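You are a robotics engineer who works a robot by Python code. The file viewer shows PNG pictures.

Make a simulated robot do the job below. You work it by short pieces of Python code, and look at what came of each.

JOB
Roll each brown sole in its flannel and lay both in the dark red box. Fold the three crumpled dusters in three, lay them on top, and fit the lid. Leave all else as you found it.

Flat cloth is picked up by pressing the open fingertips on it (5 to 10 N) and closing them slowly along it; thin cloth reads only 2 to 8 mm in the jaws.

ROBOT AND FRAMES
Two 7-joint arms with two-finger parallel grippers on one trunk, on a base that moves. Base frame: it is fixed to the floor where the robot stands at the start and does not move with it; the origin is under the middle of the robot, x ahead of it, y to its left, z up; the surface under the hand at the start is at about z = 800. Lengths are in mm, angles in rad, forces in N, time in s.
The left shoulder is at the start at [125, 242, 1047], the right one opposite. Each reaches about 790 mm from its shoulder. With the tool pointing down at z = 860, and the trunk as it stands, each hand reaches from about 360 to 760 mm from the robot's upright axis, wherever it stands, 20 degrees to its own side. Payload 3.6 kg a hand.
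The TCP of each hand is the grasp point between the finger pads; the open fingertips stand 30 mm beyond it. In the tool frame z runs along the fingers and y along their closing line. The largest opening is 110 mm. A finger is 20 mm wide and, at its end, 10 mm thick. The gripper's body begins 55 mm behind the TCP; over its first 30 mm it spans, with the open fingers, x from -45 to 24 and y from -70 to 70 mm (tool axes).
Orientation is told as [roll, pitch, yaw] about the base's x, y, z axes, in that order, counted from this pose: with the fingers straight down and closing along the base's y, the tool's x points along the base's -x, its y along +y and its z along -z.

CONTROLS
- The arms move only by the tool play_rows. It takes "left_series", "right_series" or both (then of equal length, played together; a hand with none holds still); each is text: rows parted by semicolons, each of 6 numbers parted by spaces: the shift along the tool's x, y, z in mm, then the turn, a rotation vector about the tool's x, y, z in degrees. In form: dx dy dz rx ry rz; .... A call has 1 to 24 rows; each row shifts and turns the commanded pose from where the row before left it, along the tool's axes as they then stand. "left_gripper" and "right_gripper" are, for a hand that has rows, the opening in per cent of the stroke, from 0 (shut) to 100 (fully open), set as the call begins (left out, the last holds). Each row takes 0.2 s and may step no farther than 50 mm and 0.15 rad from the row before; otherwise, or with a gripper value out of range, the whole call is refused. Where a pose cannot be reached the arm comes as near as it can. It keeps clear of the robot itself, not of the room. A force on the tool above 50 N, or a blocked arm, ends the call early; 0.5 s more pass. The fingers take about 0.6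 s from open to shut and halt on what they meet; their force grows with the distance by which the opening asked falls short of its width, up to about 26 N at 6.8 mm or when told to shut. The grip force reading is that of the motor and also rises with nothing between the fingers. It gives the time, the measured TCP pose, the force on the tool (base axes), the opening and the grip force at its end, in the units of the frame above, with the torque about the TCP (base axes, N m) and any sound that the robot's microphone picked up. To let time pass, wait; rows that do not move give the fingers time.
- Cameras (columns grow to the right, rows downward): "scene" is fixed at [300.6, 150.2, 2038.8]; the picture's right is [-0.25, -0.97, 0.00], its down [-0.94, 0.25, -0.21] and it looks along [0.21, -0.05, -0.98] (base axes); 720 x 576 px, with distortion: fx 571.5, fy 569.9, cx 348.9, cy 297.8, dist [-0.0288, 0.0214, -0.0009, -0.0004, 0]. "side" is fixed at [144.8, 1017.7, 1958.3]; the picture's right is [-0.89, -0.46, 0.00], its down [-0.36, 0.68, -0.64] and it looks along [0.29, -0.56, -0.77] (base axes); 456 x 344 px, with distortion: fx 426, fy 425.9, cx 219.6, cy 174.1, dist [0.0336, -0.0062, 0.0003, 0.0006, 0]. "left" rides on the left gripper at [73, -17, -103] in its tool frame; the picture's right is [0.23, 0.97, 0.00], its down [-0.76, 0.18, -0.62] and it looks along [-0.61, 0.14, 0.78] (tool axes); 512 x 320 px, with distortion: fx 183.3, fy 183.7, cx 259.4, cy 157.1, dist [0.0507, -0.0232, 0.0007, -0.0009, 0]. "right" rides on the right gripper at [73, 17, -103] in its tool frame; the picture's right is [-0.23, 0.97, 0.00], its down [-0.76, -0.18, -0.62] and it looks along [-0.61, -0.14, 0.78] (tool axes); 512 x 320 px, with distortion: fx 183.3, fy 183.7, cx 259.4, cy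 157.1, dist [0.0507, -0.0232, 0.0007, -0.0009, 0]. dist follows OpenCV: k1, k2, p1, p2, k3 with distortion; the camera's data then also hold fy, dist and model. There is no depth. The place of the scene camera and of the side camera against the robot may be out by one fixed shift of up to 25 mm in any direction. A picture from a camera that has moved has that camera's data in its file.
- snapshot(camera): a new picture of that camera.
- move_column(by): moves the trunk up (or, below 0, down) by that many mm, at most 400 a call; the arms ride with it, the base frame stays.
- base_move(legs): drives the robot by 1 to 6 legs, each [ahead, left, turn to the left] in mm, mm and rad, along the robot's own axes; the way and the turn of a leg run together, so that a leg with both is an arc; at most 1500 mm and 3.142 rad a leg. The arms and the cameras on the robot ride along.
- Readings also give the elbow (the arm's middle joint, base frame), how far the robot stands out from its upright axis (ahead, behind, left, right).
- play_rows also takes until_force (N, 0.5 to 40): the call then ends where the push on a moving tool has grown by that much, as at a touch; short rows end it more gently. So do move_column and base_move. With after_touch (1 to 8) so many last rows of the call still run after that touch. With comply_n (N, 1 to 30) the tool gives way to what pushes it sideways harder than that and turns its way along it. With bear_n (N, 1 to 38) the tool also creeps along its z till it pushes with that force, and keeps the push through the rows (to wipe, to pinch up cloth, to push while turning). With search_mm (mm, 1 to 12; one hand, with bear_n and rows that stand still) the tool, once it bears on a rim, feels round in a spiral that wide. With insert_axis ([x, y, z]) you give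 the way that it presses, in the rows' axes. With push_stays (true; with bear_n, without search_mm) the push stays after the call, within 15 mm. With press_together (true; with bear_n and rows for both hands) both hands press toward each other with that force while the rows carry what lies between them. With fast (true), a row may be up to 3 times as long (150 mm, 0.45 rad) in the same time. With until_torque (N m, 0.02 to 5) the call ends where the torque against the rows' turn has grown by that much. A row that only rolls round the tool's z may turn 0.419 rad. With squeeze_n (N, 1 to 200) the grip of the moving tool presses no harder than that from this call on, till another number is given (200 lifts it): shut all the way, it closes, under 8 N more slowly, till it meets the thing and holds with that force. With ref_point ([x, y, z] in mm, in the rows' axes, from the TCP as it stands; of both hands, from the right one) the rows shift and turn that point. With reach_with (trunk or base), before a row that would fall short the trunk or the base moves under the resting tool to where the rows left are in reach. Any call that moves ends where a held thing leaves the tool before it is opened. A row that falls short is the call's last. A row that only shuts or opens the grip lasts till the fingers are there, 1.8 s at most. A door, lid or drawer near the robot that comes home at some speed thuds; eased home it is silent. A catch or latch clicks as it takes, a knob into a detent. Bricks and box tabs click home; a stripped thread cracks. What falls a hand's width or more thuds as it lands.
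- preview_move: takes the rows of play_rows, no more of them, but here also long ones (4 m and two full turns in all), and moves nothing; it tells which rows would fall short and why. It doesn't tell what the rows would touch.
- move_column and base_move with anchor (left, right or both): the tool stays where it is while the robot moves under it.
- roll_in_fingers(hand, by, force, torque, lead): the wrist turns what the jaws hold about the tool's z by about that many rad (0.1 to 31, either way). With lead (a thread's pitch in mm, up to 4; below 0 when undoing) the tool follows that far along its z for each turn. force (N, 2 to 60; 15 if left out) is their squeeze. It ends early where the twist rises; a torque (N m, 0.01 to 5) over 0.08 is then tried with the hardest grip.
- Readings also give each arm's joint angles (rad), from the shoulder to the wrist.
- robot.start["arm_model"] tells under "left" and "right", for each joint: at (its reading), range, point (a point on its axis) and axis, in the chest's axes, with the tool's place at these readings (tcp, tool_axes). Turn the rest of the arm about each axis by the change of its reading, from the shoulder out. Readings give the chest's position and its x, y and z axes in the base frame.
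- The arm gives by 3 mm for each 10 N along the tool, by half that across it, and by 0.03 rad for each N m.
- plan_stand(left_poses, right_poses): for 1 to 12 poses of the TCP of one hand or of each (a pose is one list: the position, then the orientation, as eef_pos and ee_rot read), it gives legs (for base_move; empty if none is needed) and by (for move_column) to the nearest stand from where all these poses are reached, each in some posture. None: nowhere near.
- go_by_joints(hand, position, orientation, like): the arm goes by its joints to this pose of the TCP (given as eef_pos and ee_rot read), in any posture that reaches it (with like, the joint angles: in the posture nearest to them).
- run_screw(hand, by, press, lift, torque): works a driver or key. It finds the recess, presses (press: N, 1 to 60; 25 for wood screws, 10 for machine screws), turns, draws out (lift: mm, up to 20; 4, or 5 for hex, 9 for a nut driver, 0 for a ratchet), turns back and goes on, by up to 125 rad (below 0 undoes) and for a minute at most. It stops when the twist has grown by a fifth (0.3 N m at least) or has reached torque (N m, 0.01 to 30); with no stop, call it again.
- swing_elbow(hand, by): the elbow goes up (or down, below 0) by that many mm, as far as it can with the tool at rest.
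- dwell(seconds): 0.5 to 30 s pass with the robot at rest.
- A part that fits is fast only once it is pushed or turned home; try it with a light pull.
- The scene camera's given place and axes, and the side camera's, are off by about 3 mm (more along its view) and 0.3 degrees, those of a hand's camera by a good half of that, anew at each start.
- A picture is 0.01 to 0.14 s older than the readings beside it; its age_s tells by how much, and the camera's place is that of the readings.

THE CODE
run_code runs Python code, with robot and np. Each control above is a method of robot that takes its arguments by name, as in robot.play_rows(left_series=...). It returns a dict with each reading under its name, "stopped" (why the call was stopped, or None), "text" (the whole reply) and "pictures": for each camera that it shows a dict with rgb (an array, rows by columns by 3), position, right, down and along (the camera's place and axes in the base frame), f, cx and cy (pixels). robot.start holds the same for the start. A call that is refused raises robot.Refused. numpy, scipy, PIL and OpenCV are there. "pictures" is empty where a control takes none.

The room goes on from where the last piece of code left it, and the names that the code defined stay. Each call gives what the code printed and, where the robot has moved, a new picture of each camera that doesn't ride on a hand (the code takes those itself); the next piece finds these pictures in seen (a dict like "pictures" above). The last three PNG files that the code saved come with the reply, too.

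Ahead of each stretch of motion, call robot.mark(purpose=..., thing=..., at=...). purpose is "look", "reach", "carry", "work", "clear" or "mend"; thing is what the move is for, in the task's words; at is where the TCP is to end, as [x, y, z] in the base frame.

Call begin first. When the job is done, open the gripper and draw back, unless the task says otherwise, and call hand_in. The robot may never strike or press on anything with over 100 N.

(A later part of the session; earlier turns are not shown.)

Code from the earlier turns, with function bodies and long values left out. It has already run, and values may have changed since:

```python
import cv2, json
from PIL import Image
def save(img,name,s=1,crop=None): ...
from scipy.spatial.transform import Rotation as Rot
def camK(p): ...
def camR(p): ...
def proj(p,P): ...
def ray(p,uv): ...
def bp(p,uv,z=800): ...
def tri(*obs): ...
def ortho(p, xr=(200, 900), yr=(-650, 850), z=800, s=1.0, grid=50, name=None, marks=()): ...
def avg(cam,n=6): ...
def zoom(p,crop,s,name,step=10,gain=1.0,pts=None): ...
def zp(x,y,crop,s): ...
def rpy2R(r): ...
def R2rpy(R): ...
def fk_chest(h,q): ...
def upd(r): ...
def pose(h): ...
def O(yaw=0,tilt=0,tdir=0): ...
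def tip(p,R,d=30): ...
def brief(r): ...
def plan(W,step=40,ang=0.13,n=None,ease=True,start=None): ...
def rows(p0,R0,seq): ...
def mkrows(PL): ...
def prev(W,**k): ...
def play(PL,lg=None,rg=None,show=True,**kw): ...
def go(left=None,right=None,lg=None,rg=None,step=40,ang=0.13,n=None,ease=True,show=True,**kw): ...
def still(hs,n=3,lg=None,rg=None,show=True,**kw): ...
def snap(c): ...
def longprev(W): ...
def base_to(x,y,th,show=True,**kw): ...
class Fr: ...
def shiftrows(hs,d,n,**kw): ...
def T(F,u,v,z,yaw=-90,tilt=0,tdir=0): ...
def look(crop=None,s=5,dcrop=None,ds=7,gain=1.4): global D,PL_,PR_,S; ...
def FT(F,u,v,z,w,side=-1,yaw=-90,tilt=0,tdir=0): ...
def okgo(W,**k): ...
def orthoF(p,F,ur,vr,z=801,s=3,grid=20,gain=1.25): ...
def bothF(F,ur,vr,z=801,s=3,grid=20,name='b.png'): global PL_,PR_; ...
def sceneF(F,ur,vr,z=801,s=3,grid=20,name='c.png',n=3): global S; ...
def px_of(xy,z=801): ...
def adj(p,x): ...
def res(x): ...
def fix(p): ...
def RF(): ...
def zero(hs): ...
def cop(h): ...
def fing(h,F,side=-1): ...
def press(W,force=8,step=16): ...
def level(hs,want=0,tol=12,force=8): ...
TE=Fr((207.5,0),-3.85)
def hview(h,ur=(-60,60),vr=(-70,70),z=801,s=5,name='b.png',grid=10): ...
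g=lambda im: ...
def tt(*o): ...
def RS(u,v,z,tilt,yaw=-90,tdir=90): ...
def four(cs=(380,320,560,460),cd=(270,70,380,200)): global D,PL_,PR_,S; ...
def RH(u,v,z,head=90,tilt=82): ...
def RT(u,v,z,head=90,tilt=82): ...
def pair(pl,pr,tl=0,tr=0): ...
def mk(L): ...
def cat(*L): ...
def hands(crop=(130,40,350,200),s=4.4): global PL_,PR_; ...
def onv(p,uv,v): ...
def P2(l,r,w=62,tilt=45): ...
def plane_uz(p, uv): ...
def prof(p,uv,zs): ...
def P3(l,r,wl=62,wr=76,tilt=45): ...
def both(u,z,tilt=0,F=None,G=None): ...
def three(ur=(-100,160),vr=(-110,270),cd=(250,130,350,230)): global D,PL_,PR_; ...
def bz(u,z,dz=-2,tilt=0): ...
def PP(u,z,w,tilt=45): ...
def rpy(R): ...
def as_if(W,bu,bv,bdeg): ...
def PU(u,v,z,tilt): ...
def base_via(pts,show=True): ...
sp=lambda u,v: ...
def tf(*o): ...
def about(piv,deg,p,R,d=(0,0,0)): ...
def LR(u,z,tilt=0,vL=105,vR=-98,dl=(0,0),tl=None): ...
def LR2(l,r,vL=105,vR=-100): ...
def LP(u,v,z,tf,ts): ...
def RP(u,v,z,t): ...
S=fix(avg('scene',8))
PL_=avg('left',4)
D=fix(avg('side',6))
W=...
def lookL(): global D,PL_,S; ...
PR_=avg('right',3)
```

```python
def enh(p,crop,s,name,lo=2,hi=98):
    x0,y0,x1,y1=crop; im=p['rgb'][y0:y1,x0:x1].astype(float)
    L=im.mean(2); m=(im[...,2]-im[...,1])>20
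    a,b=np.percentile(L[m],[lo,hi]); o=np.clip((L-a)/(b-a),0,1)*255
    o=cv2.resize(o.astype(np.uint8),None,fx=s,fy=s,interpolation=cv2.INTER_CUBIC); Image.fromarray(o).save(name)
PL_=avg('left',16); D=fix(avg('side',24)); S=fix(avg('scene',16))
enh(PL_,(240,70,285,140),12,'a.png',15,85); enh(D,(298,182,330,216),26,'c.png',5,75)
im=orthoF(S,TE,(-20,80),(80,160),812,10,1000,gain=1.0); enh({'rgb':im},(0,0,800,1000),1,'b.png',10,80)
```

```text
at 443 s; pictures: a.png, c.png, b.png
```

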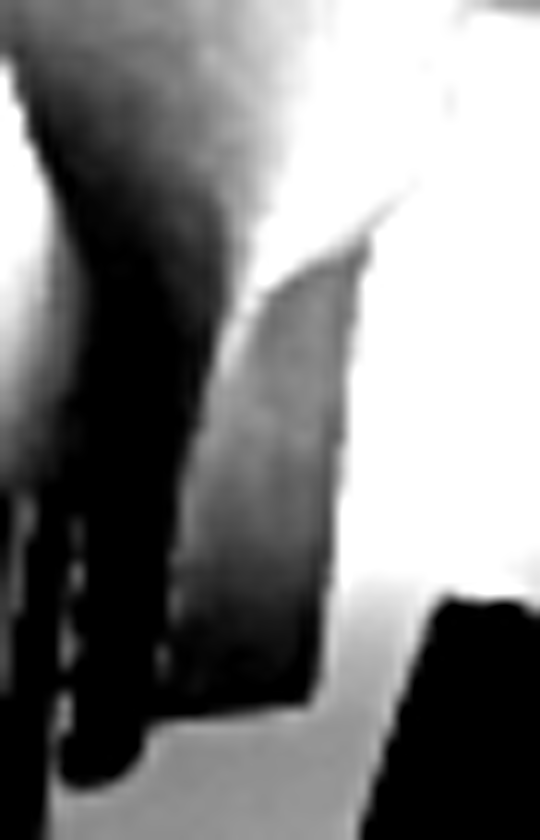

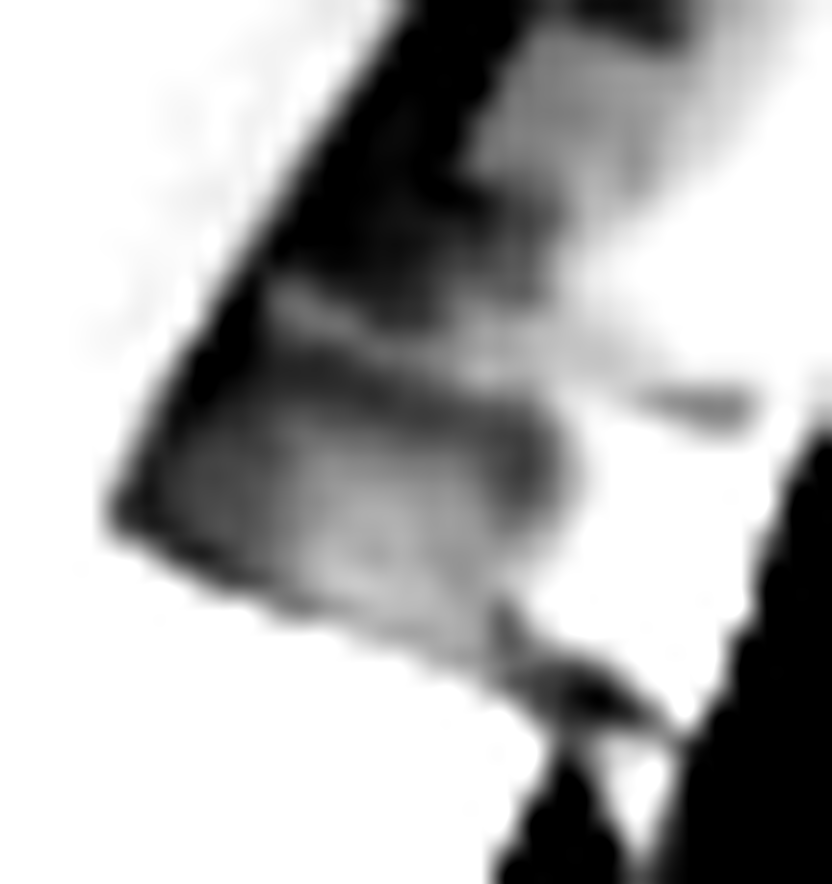

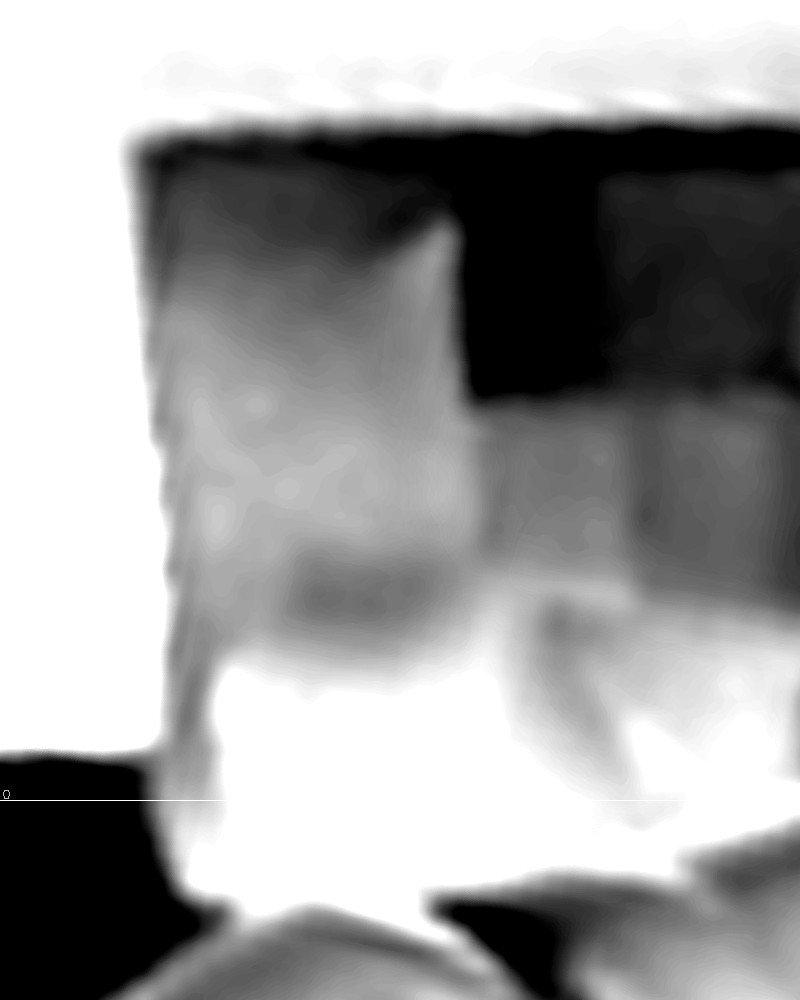

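```python
GV={'left':124,'right':-86}
robot.mark(purpose='clear',thing='purple duster, right corner',at=[float(x) for x in RP(58,-98,845,-25)[0]])
play({'right':[RP(41,-98,818,-31),RP(44,-98,821,-31),RP(50,-98,828,-30),RP(56,-98,840,-27),RP(58,-97,853,-22)]},rg=24,show=False)
pre=PP(-42,826,56,30)
W={'left':[(lambda a:(a[0],Rot.from_euler('z',-22,degrees=True).as_matrix()@a[1]))(LP(26,106,866,4,24)),T(TE,5,118,868,yaw=-58,tilt=14,tdir=25),pre['left']],
   'right':[RP(48,-93,872,-10),RP(15,-88,870,10),pre['right']]}
robot.mark(purpose='reach',thing='purple duster, folded edge',at=[float(x) for x in pre['left'][0]])
okgo(W,step=20,ang=0.13,lg=56,rg=56)
three(ur=(-80,160),vr=(-170,200),cd=(290,140,370,230))
```

```text
15 rows: every row is in reach
t=447.7 stopped=None
 l p=[182.6, 125.8, 866.8] rpy=[30.0, -0.2, -93.8] F=[0.4, -0.5, -0.1] w=56.2 g=0.1 q=[1.91, 0.74, -1.68, 2.44, 1.62, -1.91, 0.77]
 r p=[168.3, -83.2, 866.3] rpy=[29.8, 0.4, -93.7] F=[0.1, 1.9, 1.1] w=55.8 g=0.0 q=[2.33, 0.34, -2.05, 2.3, -2.39, 1.47, 0.05]
at 448 s; pictures: scene, side, b.png, a.png, c.png
```

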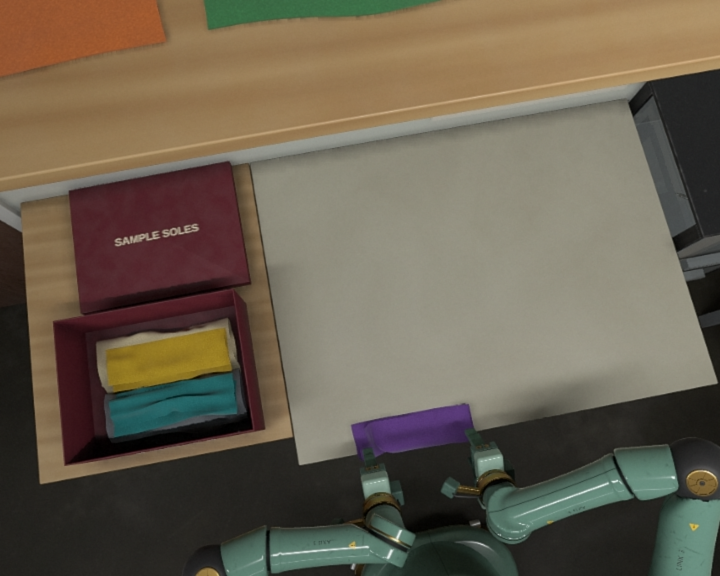

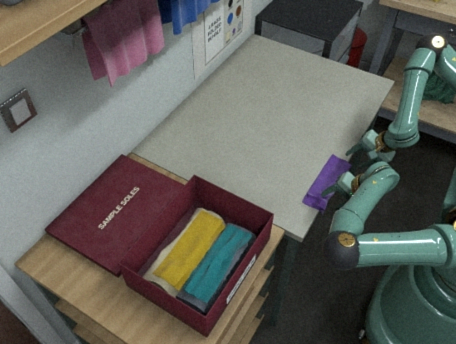

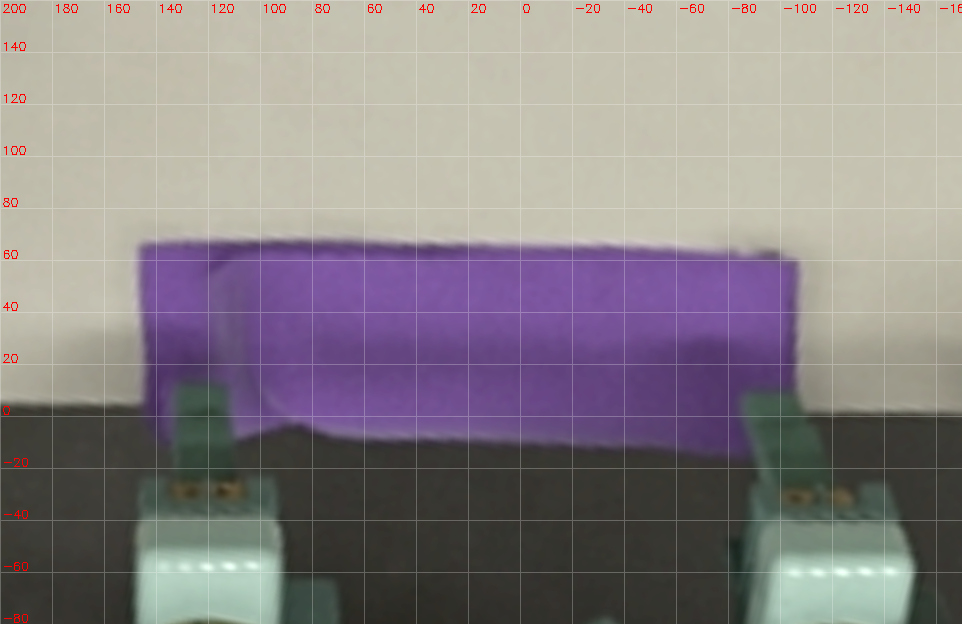

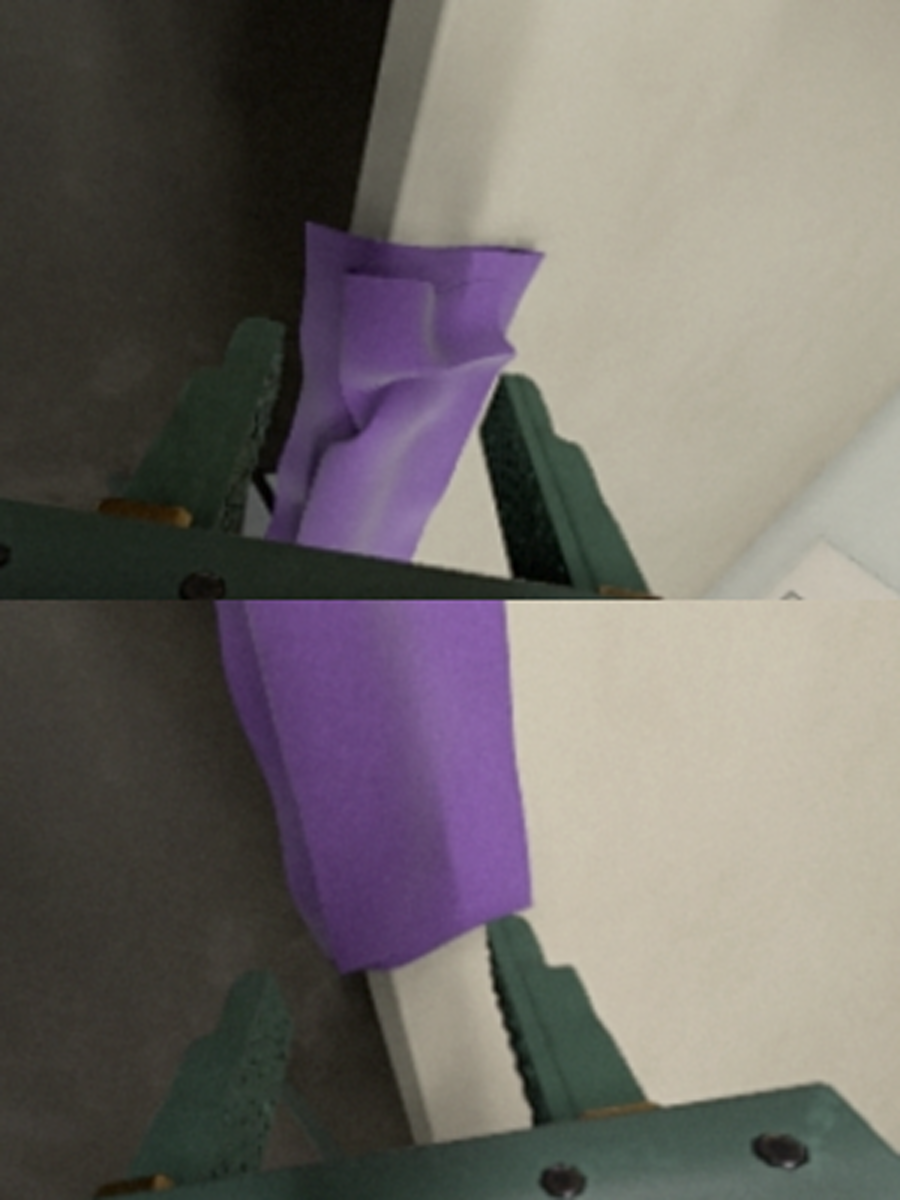

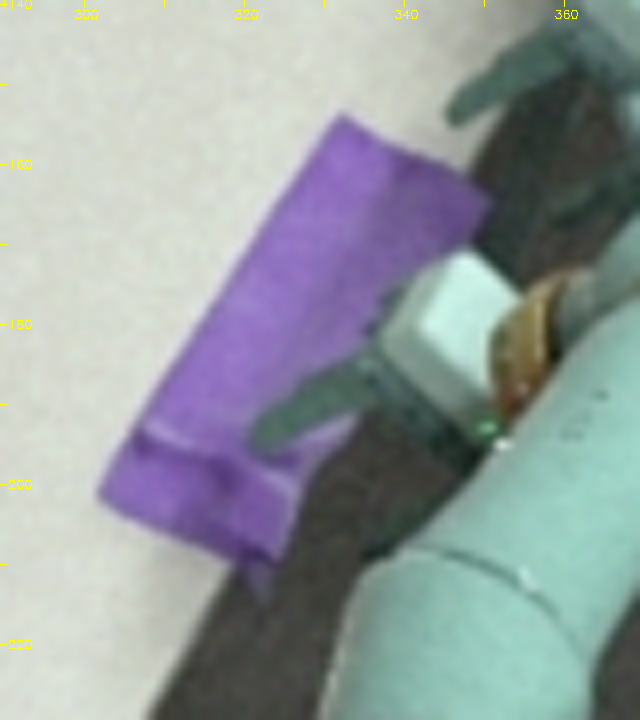

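```python
PL_=avg('left',4); PR_=avg('right',4); D=fix(avg('side',8)); S=fix(avg('scene',4))
print('L corner',tt((PL_,zp(306,222,(130,0),3)),(D,zp(258,603,(290,140),8))))
print('L fold end',tt((PL_,zp(345,272,(130,0),3)),(D,zp(278,562,(290,140),8))))
print('R fold end',tt((PR_,zp(343,372,(130,0),3)),(D,zp(490,205,(290,140),8))))
for xy,v in (((304,290),125),((300,345),115),((296,420),95)): print('Llip',xy,onv(PL_,zp(*xy,(130,0),3),v).round(0))
for xy in ((290,290),(305,325),(325,355),(282,240),(270,180)):
    print('Rlip',xy,[TE.inv(bp(PR_,zp(*xy,(130,0),3),z)).round(0).tolist() for z in (775,785,795)])
zoom(PL_,(210,60,330,190),7,'a.png',gain=1.5); zoom(PR_,(190,30,320,150),7,'b.png',gain=1.5)
```

```text
L corner (array([-18.2, 143. , 779.6]), [2.3, 2.3])
L fold end (array([-19.5, 140.2, 808.8]), [1.1, 1.1])
R fold end (array([-22.9, -90.4, 810.1]), [1.5, 1.5])
Llip (304, 290) [-20. 125. 785.]
Llip (300, 345) [-28. 115. 802.]
Llip (296, 420) [-32.  95. 814.]
Rlip (290, 290) [[-20.0, -72.0, 775.0], [-22.0, -69.0, 785.0], [-25.0, -66.0, 795.0]]
Rlip (305, 325) [[-18.0, -86.0, 775.0], [-21.0, -82.0, 785.0], [-24.0, -78.0, 795.0]]
Rlip (325, 355) [[-15.0, -100.0, 775.0], [-18.0, -95.0, 785.0], [-21.0, -90.0, 795.0]]
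Rlip (282, 240) [[-16.0, -56.0, 775.0], [-19.0, -54.0, 785.0], [-22.0, -52.0, 795.0]]
Rlip (270, 180) [[-14.0, -39.0, 775.0], [-17.0, -38.0, 785.0], [-20.0, -36.0, 795.0]]
at 448 s; pictures: a.png, b.png
```

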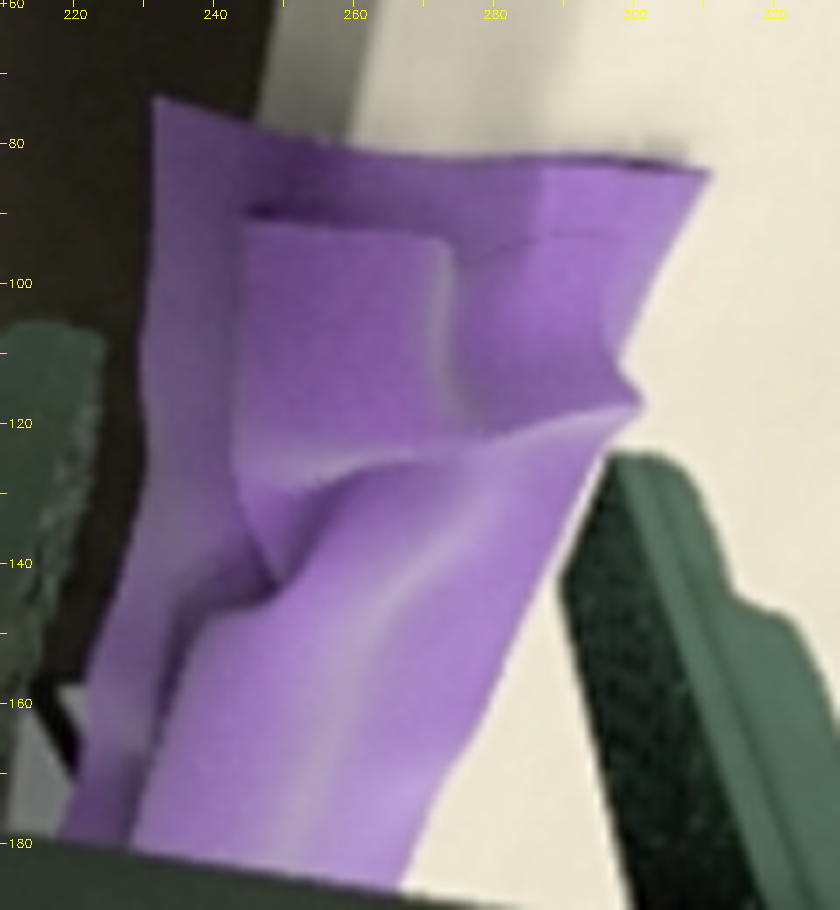

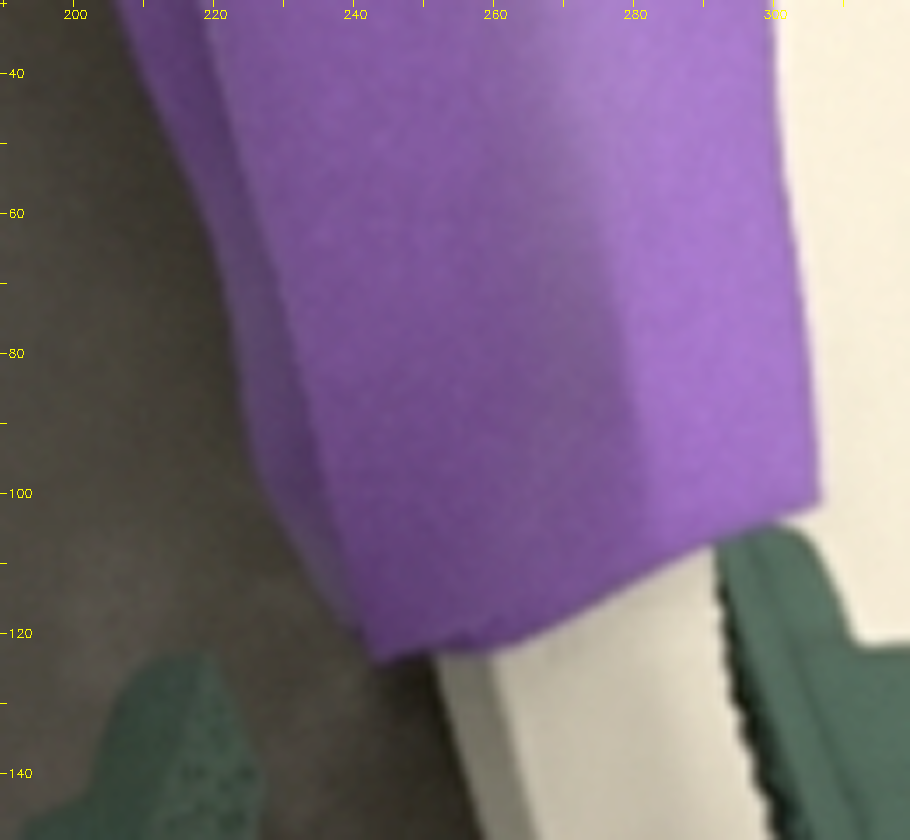

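```python
W=cat(PP(-42,798,70,37),PP(-34,768,82,44),PP(-20,759,82,46),PP(-5,758,82,46))
robot.mark(purpose='reach',thing='purple duster, folded edge',at=[float(x) for x in W['left'][-1][0]])
okgo(W,step=14,ang=0.1,lg=82,rg=82)
print([fing(h,TE) for h in GV],[fing(h,TE,1) for h in GV])
hands((150,30,350,200),5)
D=fix(avg('side',4)); zoom(D,(290,140,370,230),8,'c.png',gain=1.4)
```

```text
7 rows: every row is in reach
t=449.5 stopped=None
 l p=[217.8, 123.8, 807.3] rpy=[45.9, -0.1, -93.7] F=[0.4, -0.4, -0.1] w=82.2 g=0.2 q=[1.7, 0.72, -1.85, 2.38, 1.02, -1.89, 0.83]
 r p=[204.9, -86.1, 807.7] rpy=[46.2, -0.5, -94.2] F=[0.1, 2.3, 1.2] w=81.8 g=0.1 q=[2.3, 0.07, -2.38, 2.24, -2.85, 1.49, 0.47]
[array([ -5.1, 124.1, 756.9]), array([ -3.5, -86.5, 757.4])] [array([ 52.1, 124.4, 815.9]), array([ 53.2, -86.3, 816.4])]
at 450 s; pictures: scene, side, a.png, b.png, c.png
```

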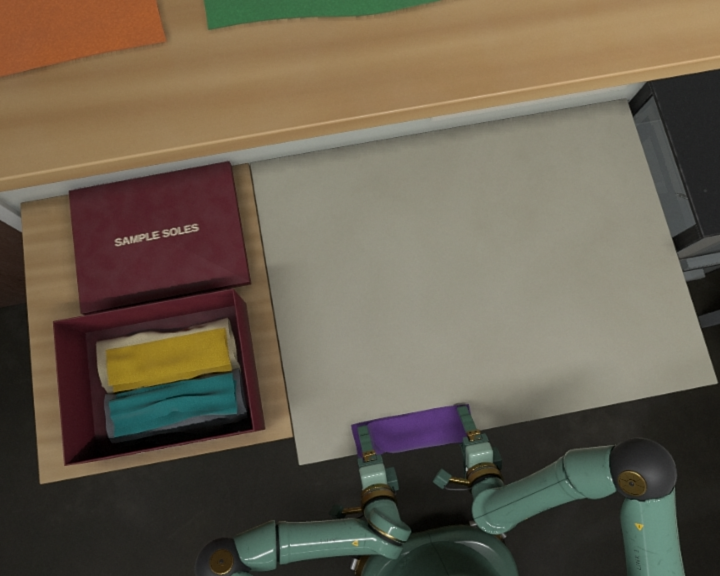

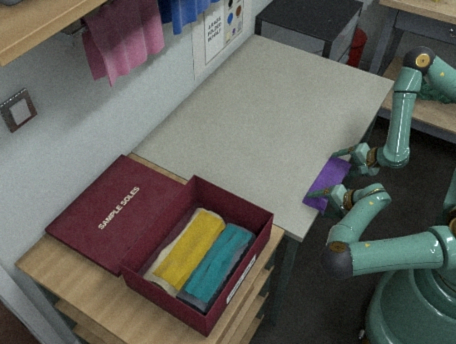

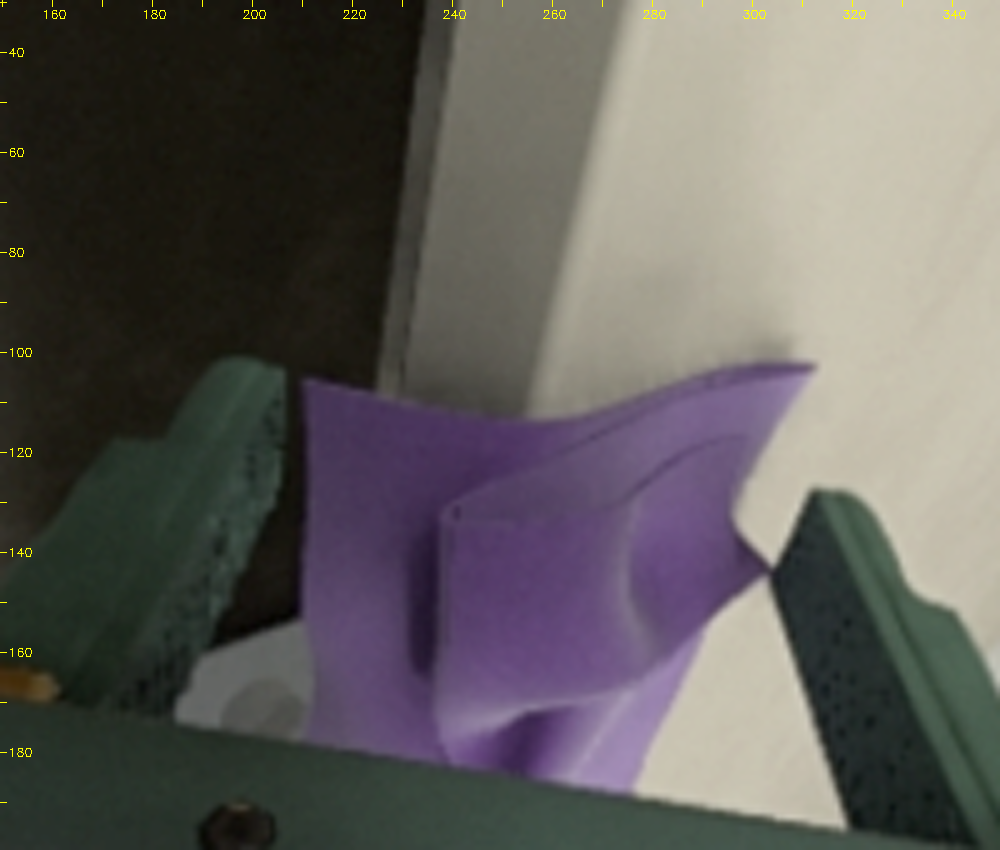

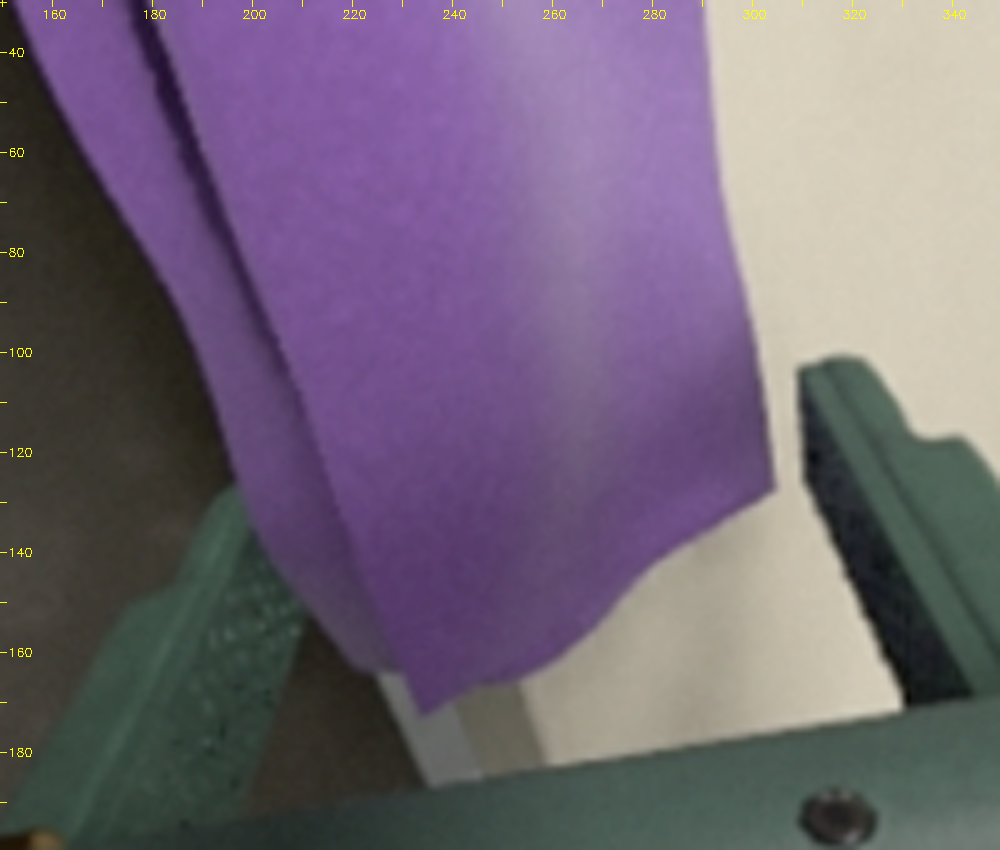

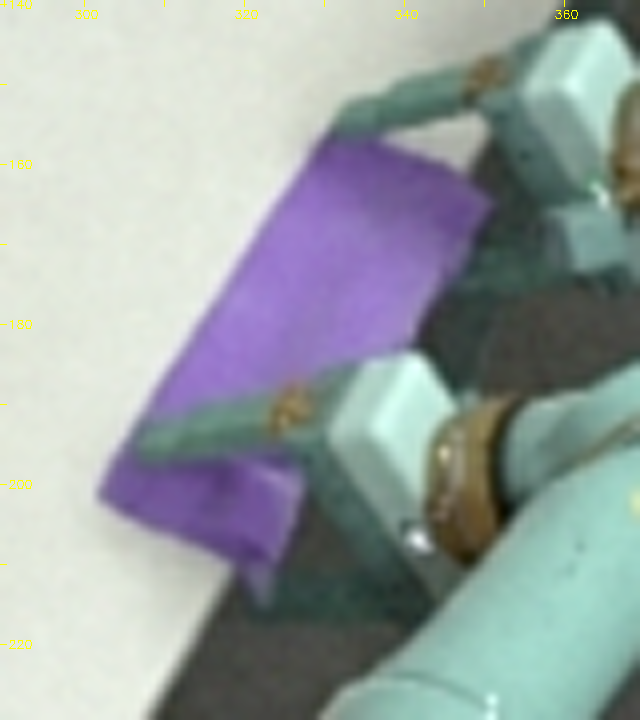

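```python
p,R=pose('left'); P=p+R@np.array([0,-41,30.])
print(proj(PL_,TE(-18.2,143,779.6)))
for uv in ((210.5,105),(211,130),(210,145),(211,160)):
    for v in (143,134,124,114):
        X=onv(PL_,uv,v); 
        if 765<X[2]<792: print('L',uv,X.round(0),(R.T@(TE(*X)-P)).round(0))
p,R=pose('right'); P=p+R@np.array([0,-41,30.])
for uv in ((221,163),(210,150),(200,133),(193,112)):
    for v in (-104,-96,-86,-76,-66):
        X=onv(PR_,uv,v); 
        if 765<X[2]<795: print('R',uv,X.round(0),(R.T@(TE(*X)-P)).round(0))
print('edge L',TE.inv(bp(PL_,(258,100),800)),'edge R',TE.inv(bp(PR_,(256,175),800)))
print('fold L',onv(PL_,(238,150),124),'fold R',onv(PR_,(234,172),-101),onv(PR_,(226,150),-86))
```

```text
[214.38589869 110.09419905]
L (210.5, 105) [-16. 143. 773.] [ 19.   4. -19.]
L (211, 130) [-25. 134. 786.] [ 10.   7. -34.]
L (211, 130) [-15. 124. 774.] [ -0.   5. -19.]
L (210, 145) [-26. 124. 788.] [ -0.   8. -36.]
L (210, 145) [-18. 114. 777.] [-10.   6. -23.]
L (211, 160) [-26. 114. 791.] [-10.  10. -39.]
R (221, 163) [ -13. -104.  770.] [-18.   3. -16.]
R (221, 163) [-17. -96. 781.] [-10.   8. -26.]
R (221, 163) [-22. -86. 794.] [  0.  14. -39.]
R (210, 150) [-17. -86. 773.] [  0.   2. -21.]
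R (210, 150) [-23. -76. 789.] [ 10.   9. -36.]
R (200, 133) [-21. -66. 781.] [ 20.   5. -29.]
edge L [ -3.6 157.  800. ] edge R [  -2.3 -112.4  800. ]
fold L [-13.  124.  800.8] fold R [ -15.6 -101.   793. ] [-10.8 -86.  785.3]
at 450 s; pictures: none, as the robot has not moved
```

```python
for nm,pic,uv in (('L side bottom',PL_,(231,100)),('L band bottom',PL_,(225.5,100)),('R side bottom',PR_,(243,175)),('R band bottom',PR_,(230,175))):
    d=ray(pic,uv)[0]; o=pic['position']; out=[]
    for u in (-3,5,15,30,60):
        t=(u-TE.inv(o)[0])/(d@TE.u); out.append(TE.inv(o+t*d).round(0).tolist())
    print(nm,out)
zoom(PL_,(120,0,300,200),5,'a.png',gain=2.6); zoom(PR_,(120,0,300,200),5,'b.png',gain=2.6)
```

```text
L side bottom [[-3.0, 146.0, 777.0], [5.0, 142.0, 768.0], [15.0, 135.0, 757.0], [30.0, 126.0, 740.0], [60.0, 107.0, 708.0]]
L band bottom [[-3.0, 144.0, 771.0], [5.0, 139.0, 762.0], [15.0, 132.0, 750.0], [30.0, 122.0, 733.0], [60.0, 103.0, 698.0]]
R side bottom [[-3.0, -122.0, 781.0], [5.0, -138.0, 765.0], [15.0, -157.0, 746.0], [30.0, -186.0, 717.0], [60.0, -243.0, 659.0]]
R band bottom [[-3.0, -136.0, 754.0], [5.0, -154.0, 734.0], [15.0, -176.0, 710.0], [30.0, -208.0, 674.0], [60.0, -273.0, 602.0]]
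at 450 s; pictures: a.png, b.png
```

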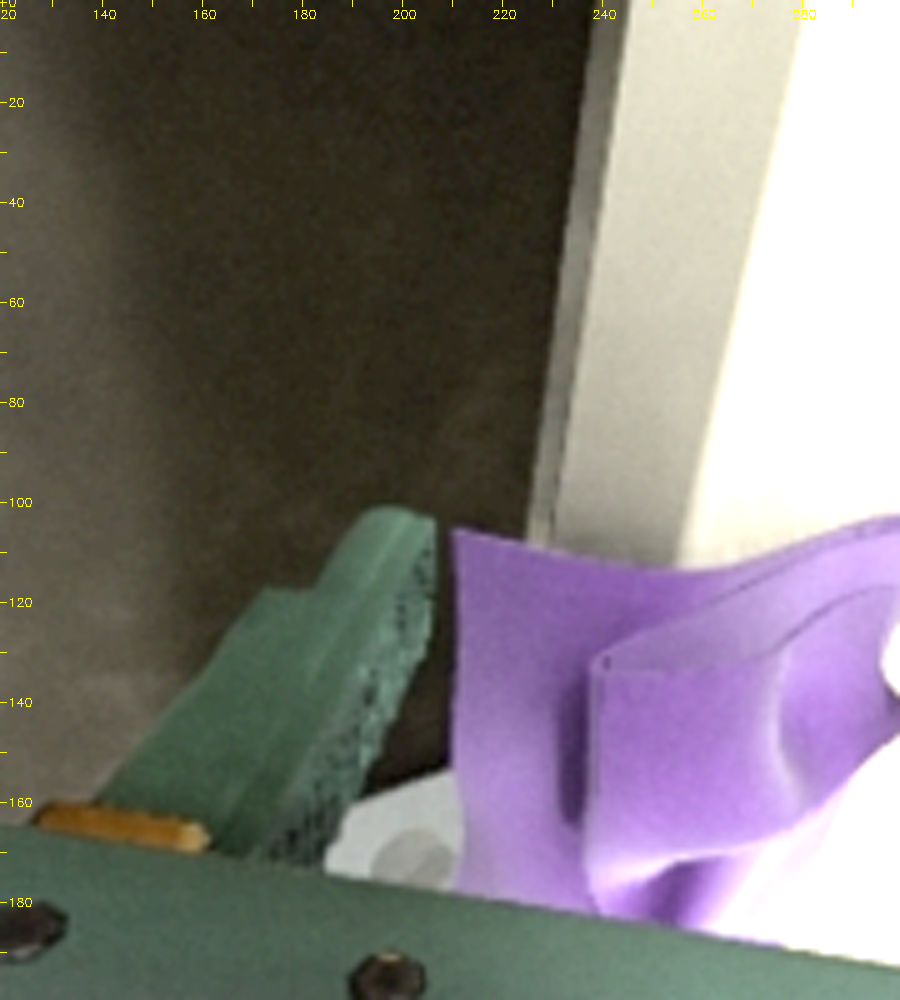

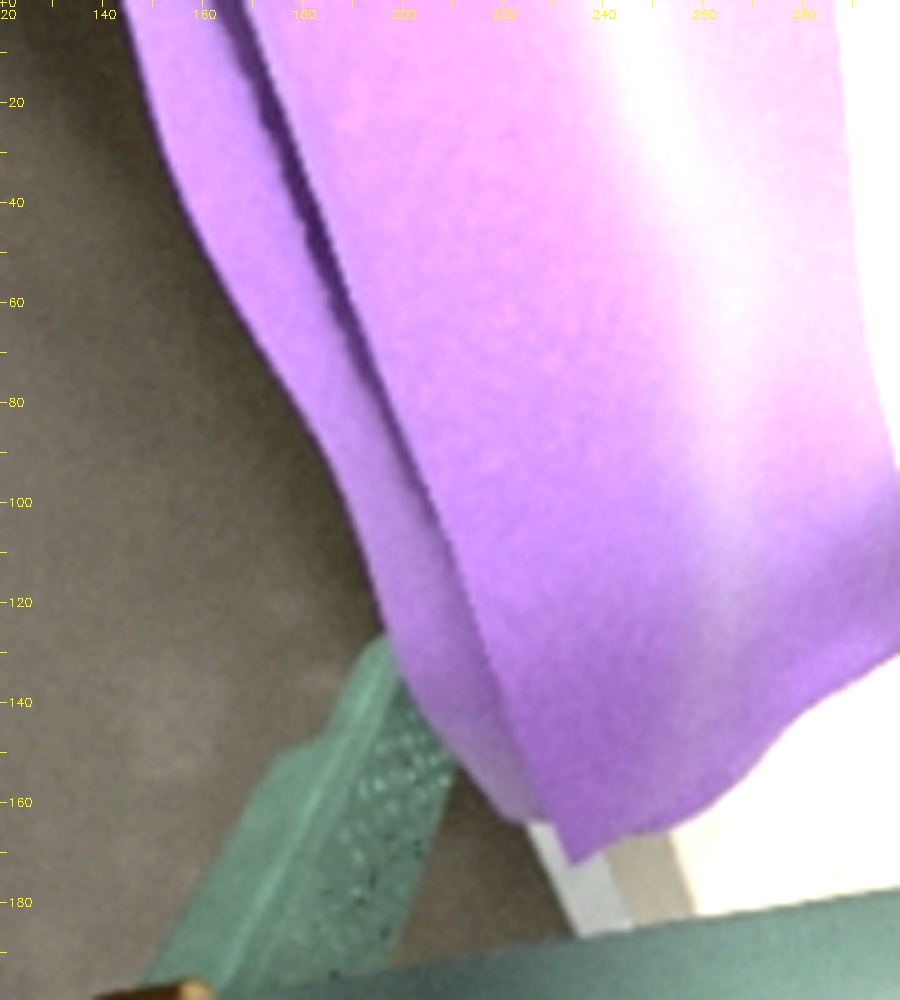

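```python
robot.mark(purpose='reach',thing='purple duster, folded edge',at=[float(x) for x in PP(-15,786,82,45)['left'][0]])
W=cat(PP({'left':0,'right':0.5},753.5,82,47.5),PP({'left':0,'right':-0.5},757,82,47.5),PP(-6,762,82,47),PP(-12.5,770,82,46.5),PP(-15.5,779,82,46),PP(-15.5,787,82,45))
play(W)
hands((150,30,350,200),5)
D=fix(avg('side',4)); zoom(D,(290,140,370,230),8,'c.png',gain=1.4)
```

```text
t=451.2 stopped=None
 l p=[207.4, 124.1, 837.7] rpy=[45.2, -0.1, -93.8] F=[0.3, -0.6, 0.0] w=82.2 g=0.1 q=[1.77, 0.73, -1.78, 2.46, 1.18, -1.97, 0.86]
 r p=[193.1, -85.2, 837.8] rpy=[45.3, 0.3, -93.6] F=[0.2, 2.3, 0.9] w=81.8 g=0.1 q=[2.46, 0.06, -2.37, 2.32, -2.72, 1.38, 0.55]
at 451 s; pictures: scene, side, a.png, b.png, c.png
```

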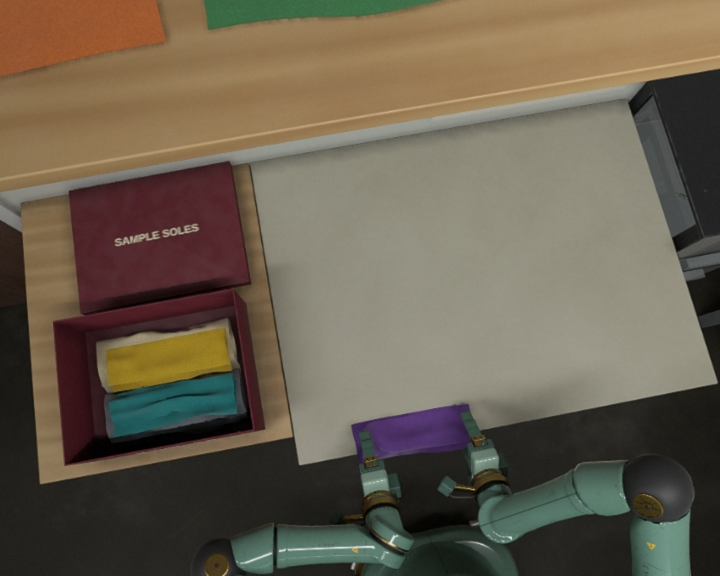

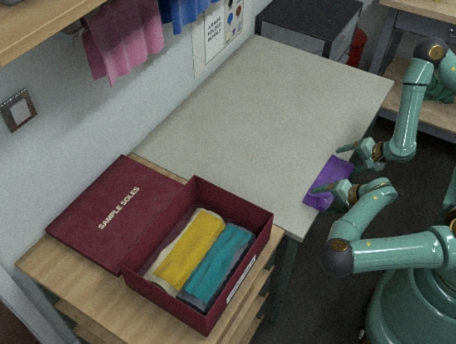

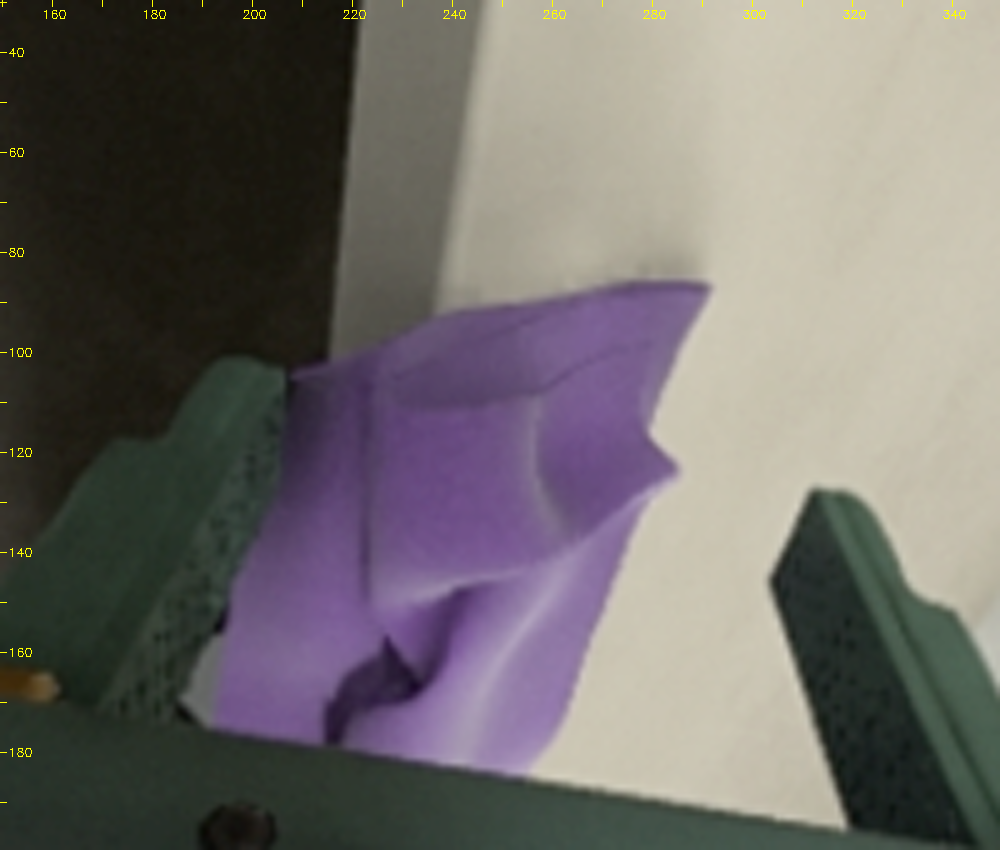

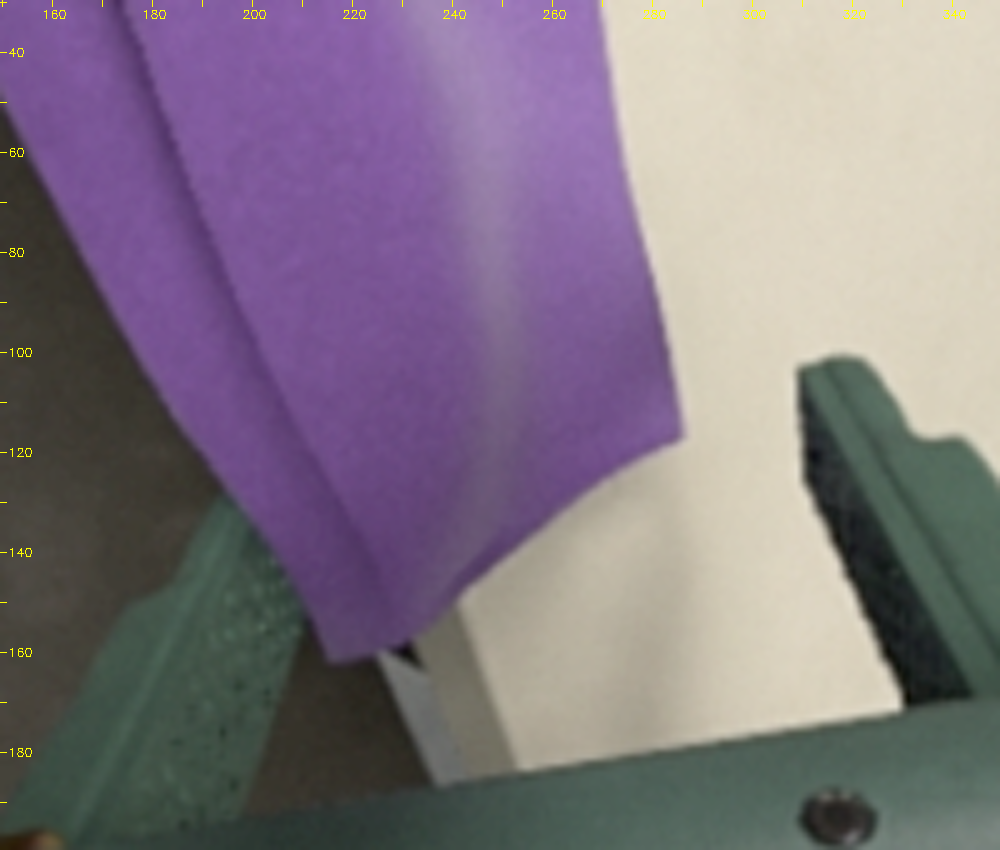

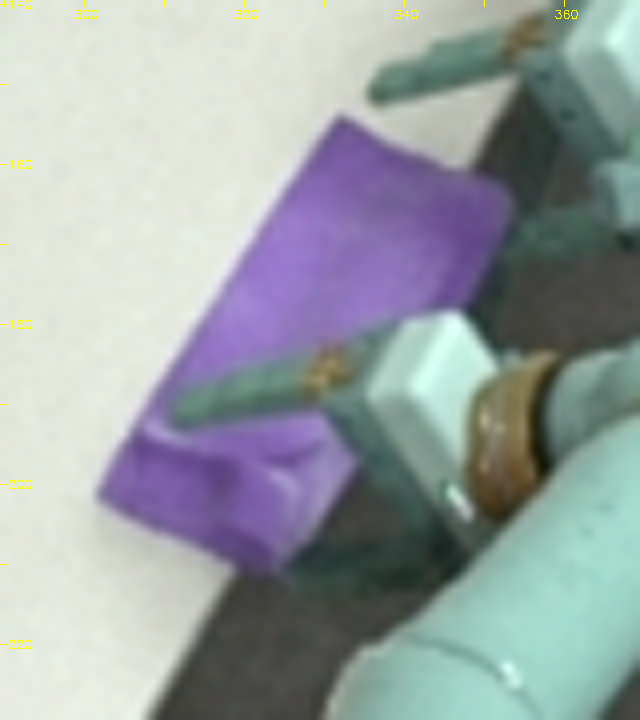

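```python
PL_=avg('left',8); D=fix(avg('side',16))
p,R=pose('left'); P=p+R@np.array([0,-41,30.])
pts=[proj(PL_,P+R@np.array([x,0,-d])) for x in (-10,0,10) for d in (0,10,20,30)]
zoom(PL_,(170,85,250,185),9,'a.png',gain=2.0,pts=pts)
zoom(D,(308,190,344,222),24,'c.png',gain=1.8,step=5,pts=[proj(D,P+R@np.array([x,0,-d])) for x in (-10,10) for d in (0,20)]+[proj(D,TE(0,v,800)) for v in (143,134,114)])
```

```text
at 451 s; pictures: a.png, c.png
```

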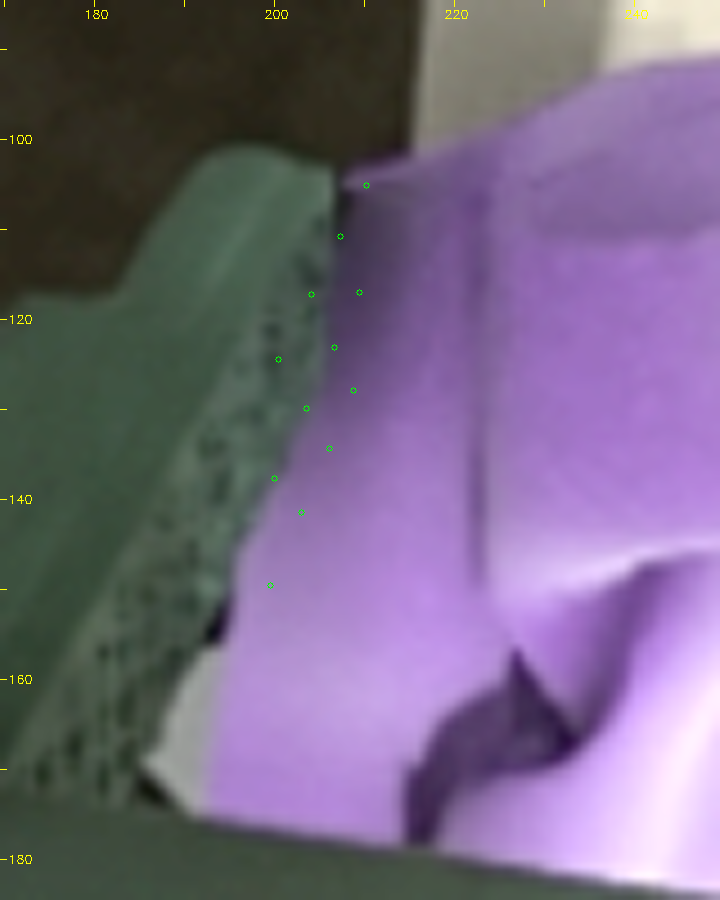

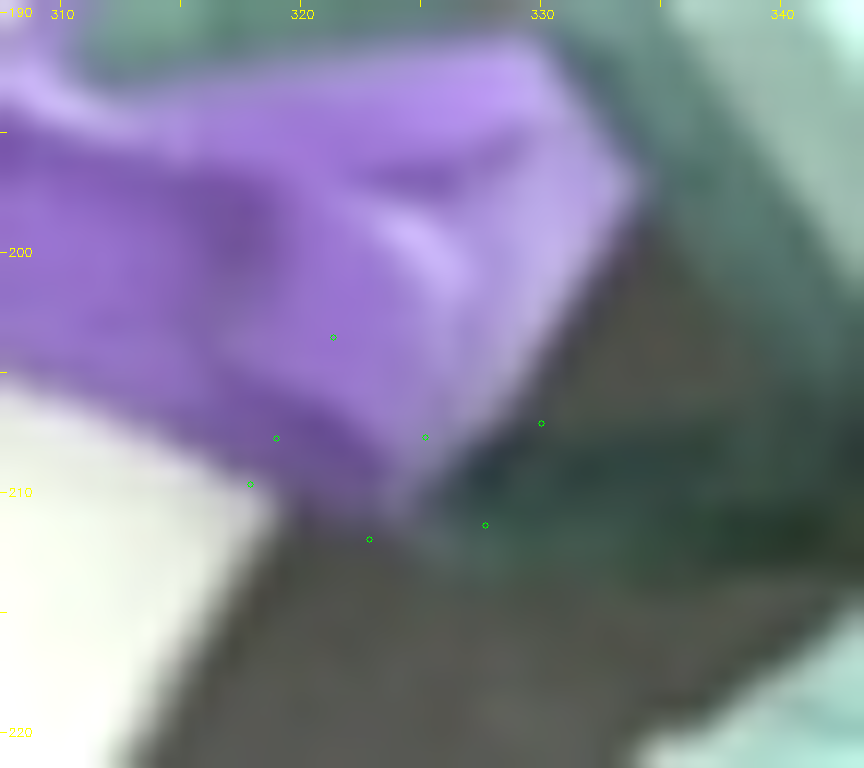

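```python
def PL1(u,z,w=82,t=47,v=125): return FT(TE,u,v,z,w,side=-1,tilt=t)
robot.mark(purpose='mend',thing='purple duster, drooping corner',at=[float(x) for x in PL1(1,754)[0]])
play({'left':[PL1(-16,777,t=46),PL1(-14,766,t=47),PL1(-8,757,t=49),PL1(-2,752,t=50),PL1(1,753,t=50)]})
def lk():
    global PL_,D
    PL_=avg('left',4); D=fix(avg('side',8))
    zoom(PL_,(170,85,260,185),9,'a.png',gain=2.0)
    zoom(D,(308,190,344,226),22,'c.png',gain=1.8,step=5)
lk()
```

```text
t=452.5 stopped=None
 l p=[221.1, 124.1, 803.7] rpy=[49.8, 0.2, -93.8] F=[0.4, -0.6, 0.1] w=82.2 g=0.0 q=[1.66, 0.72, -1.86, 2.38, 0.92, -1.93, 0.85]
 r p=[193.3, -85.4, 837.8] rpy=[45.3, 0.3, -93.6] F=[0.1, 2.2, 1.0] w=81.8 g=0.1 q=[2.46, 0.06, -2.37, 2.32, -2.72, 1.38, 0.55]
at 453 s; pictures: scene, side, a.png, c.png
```

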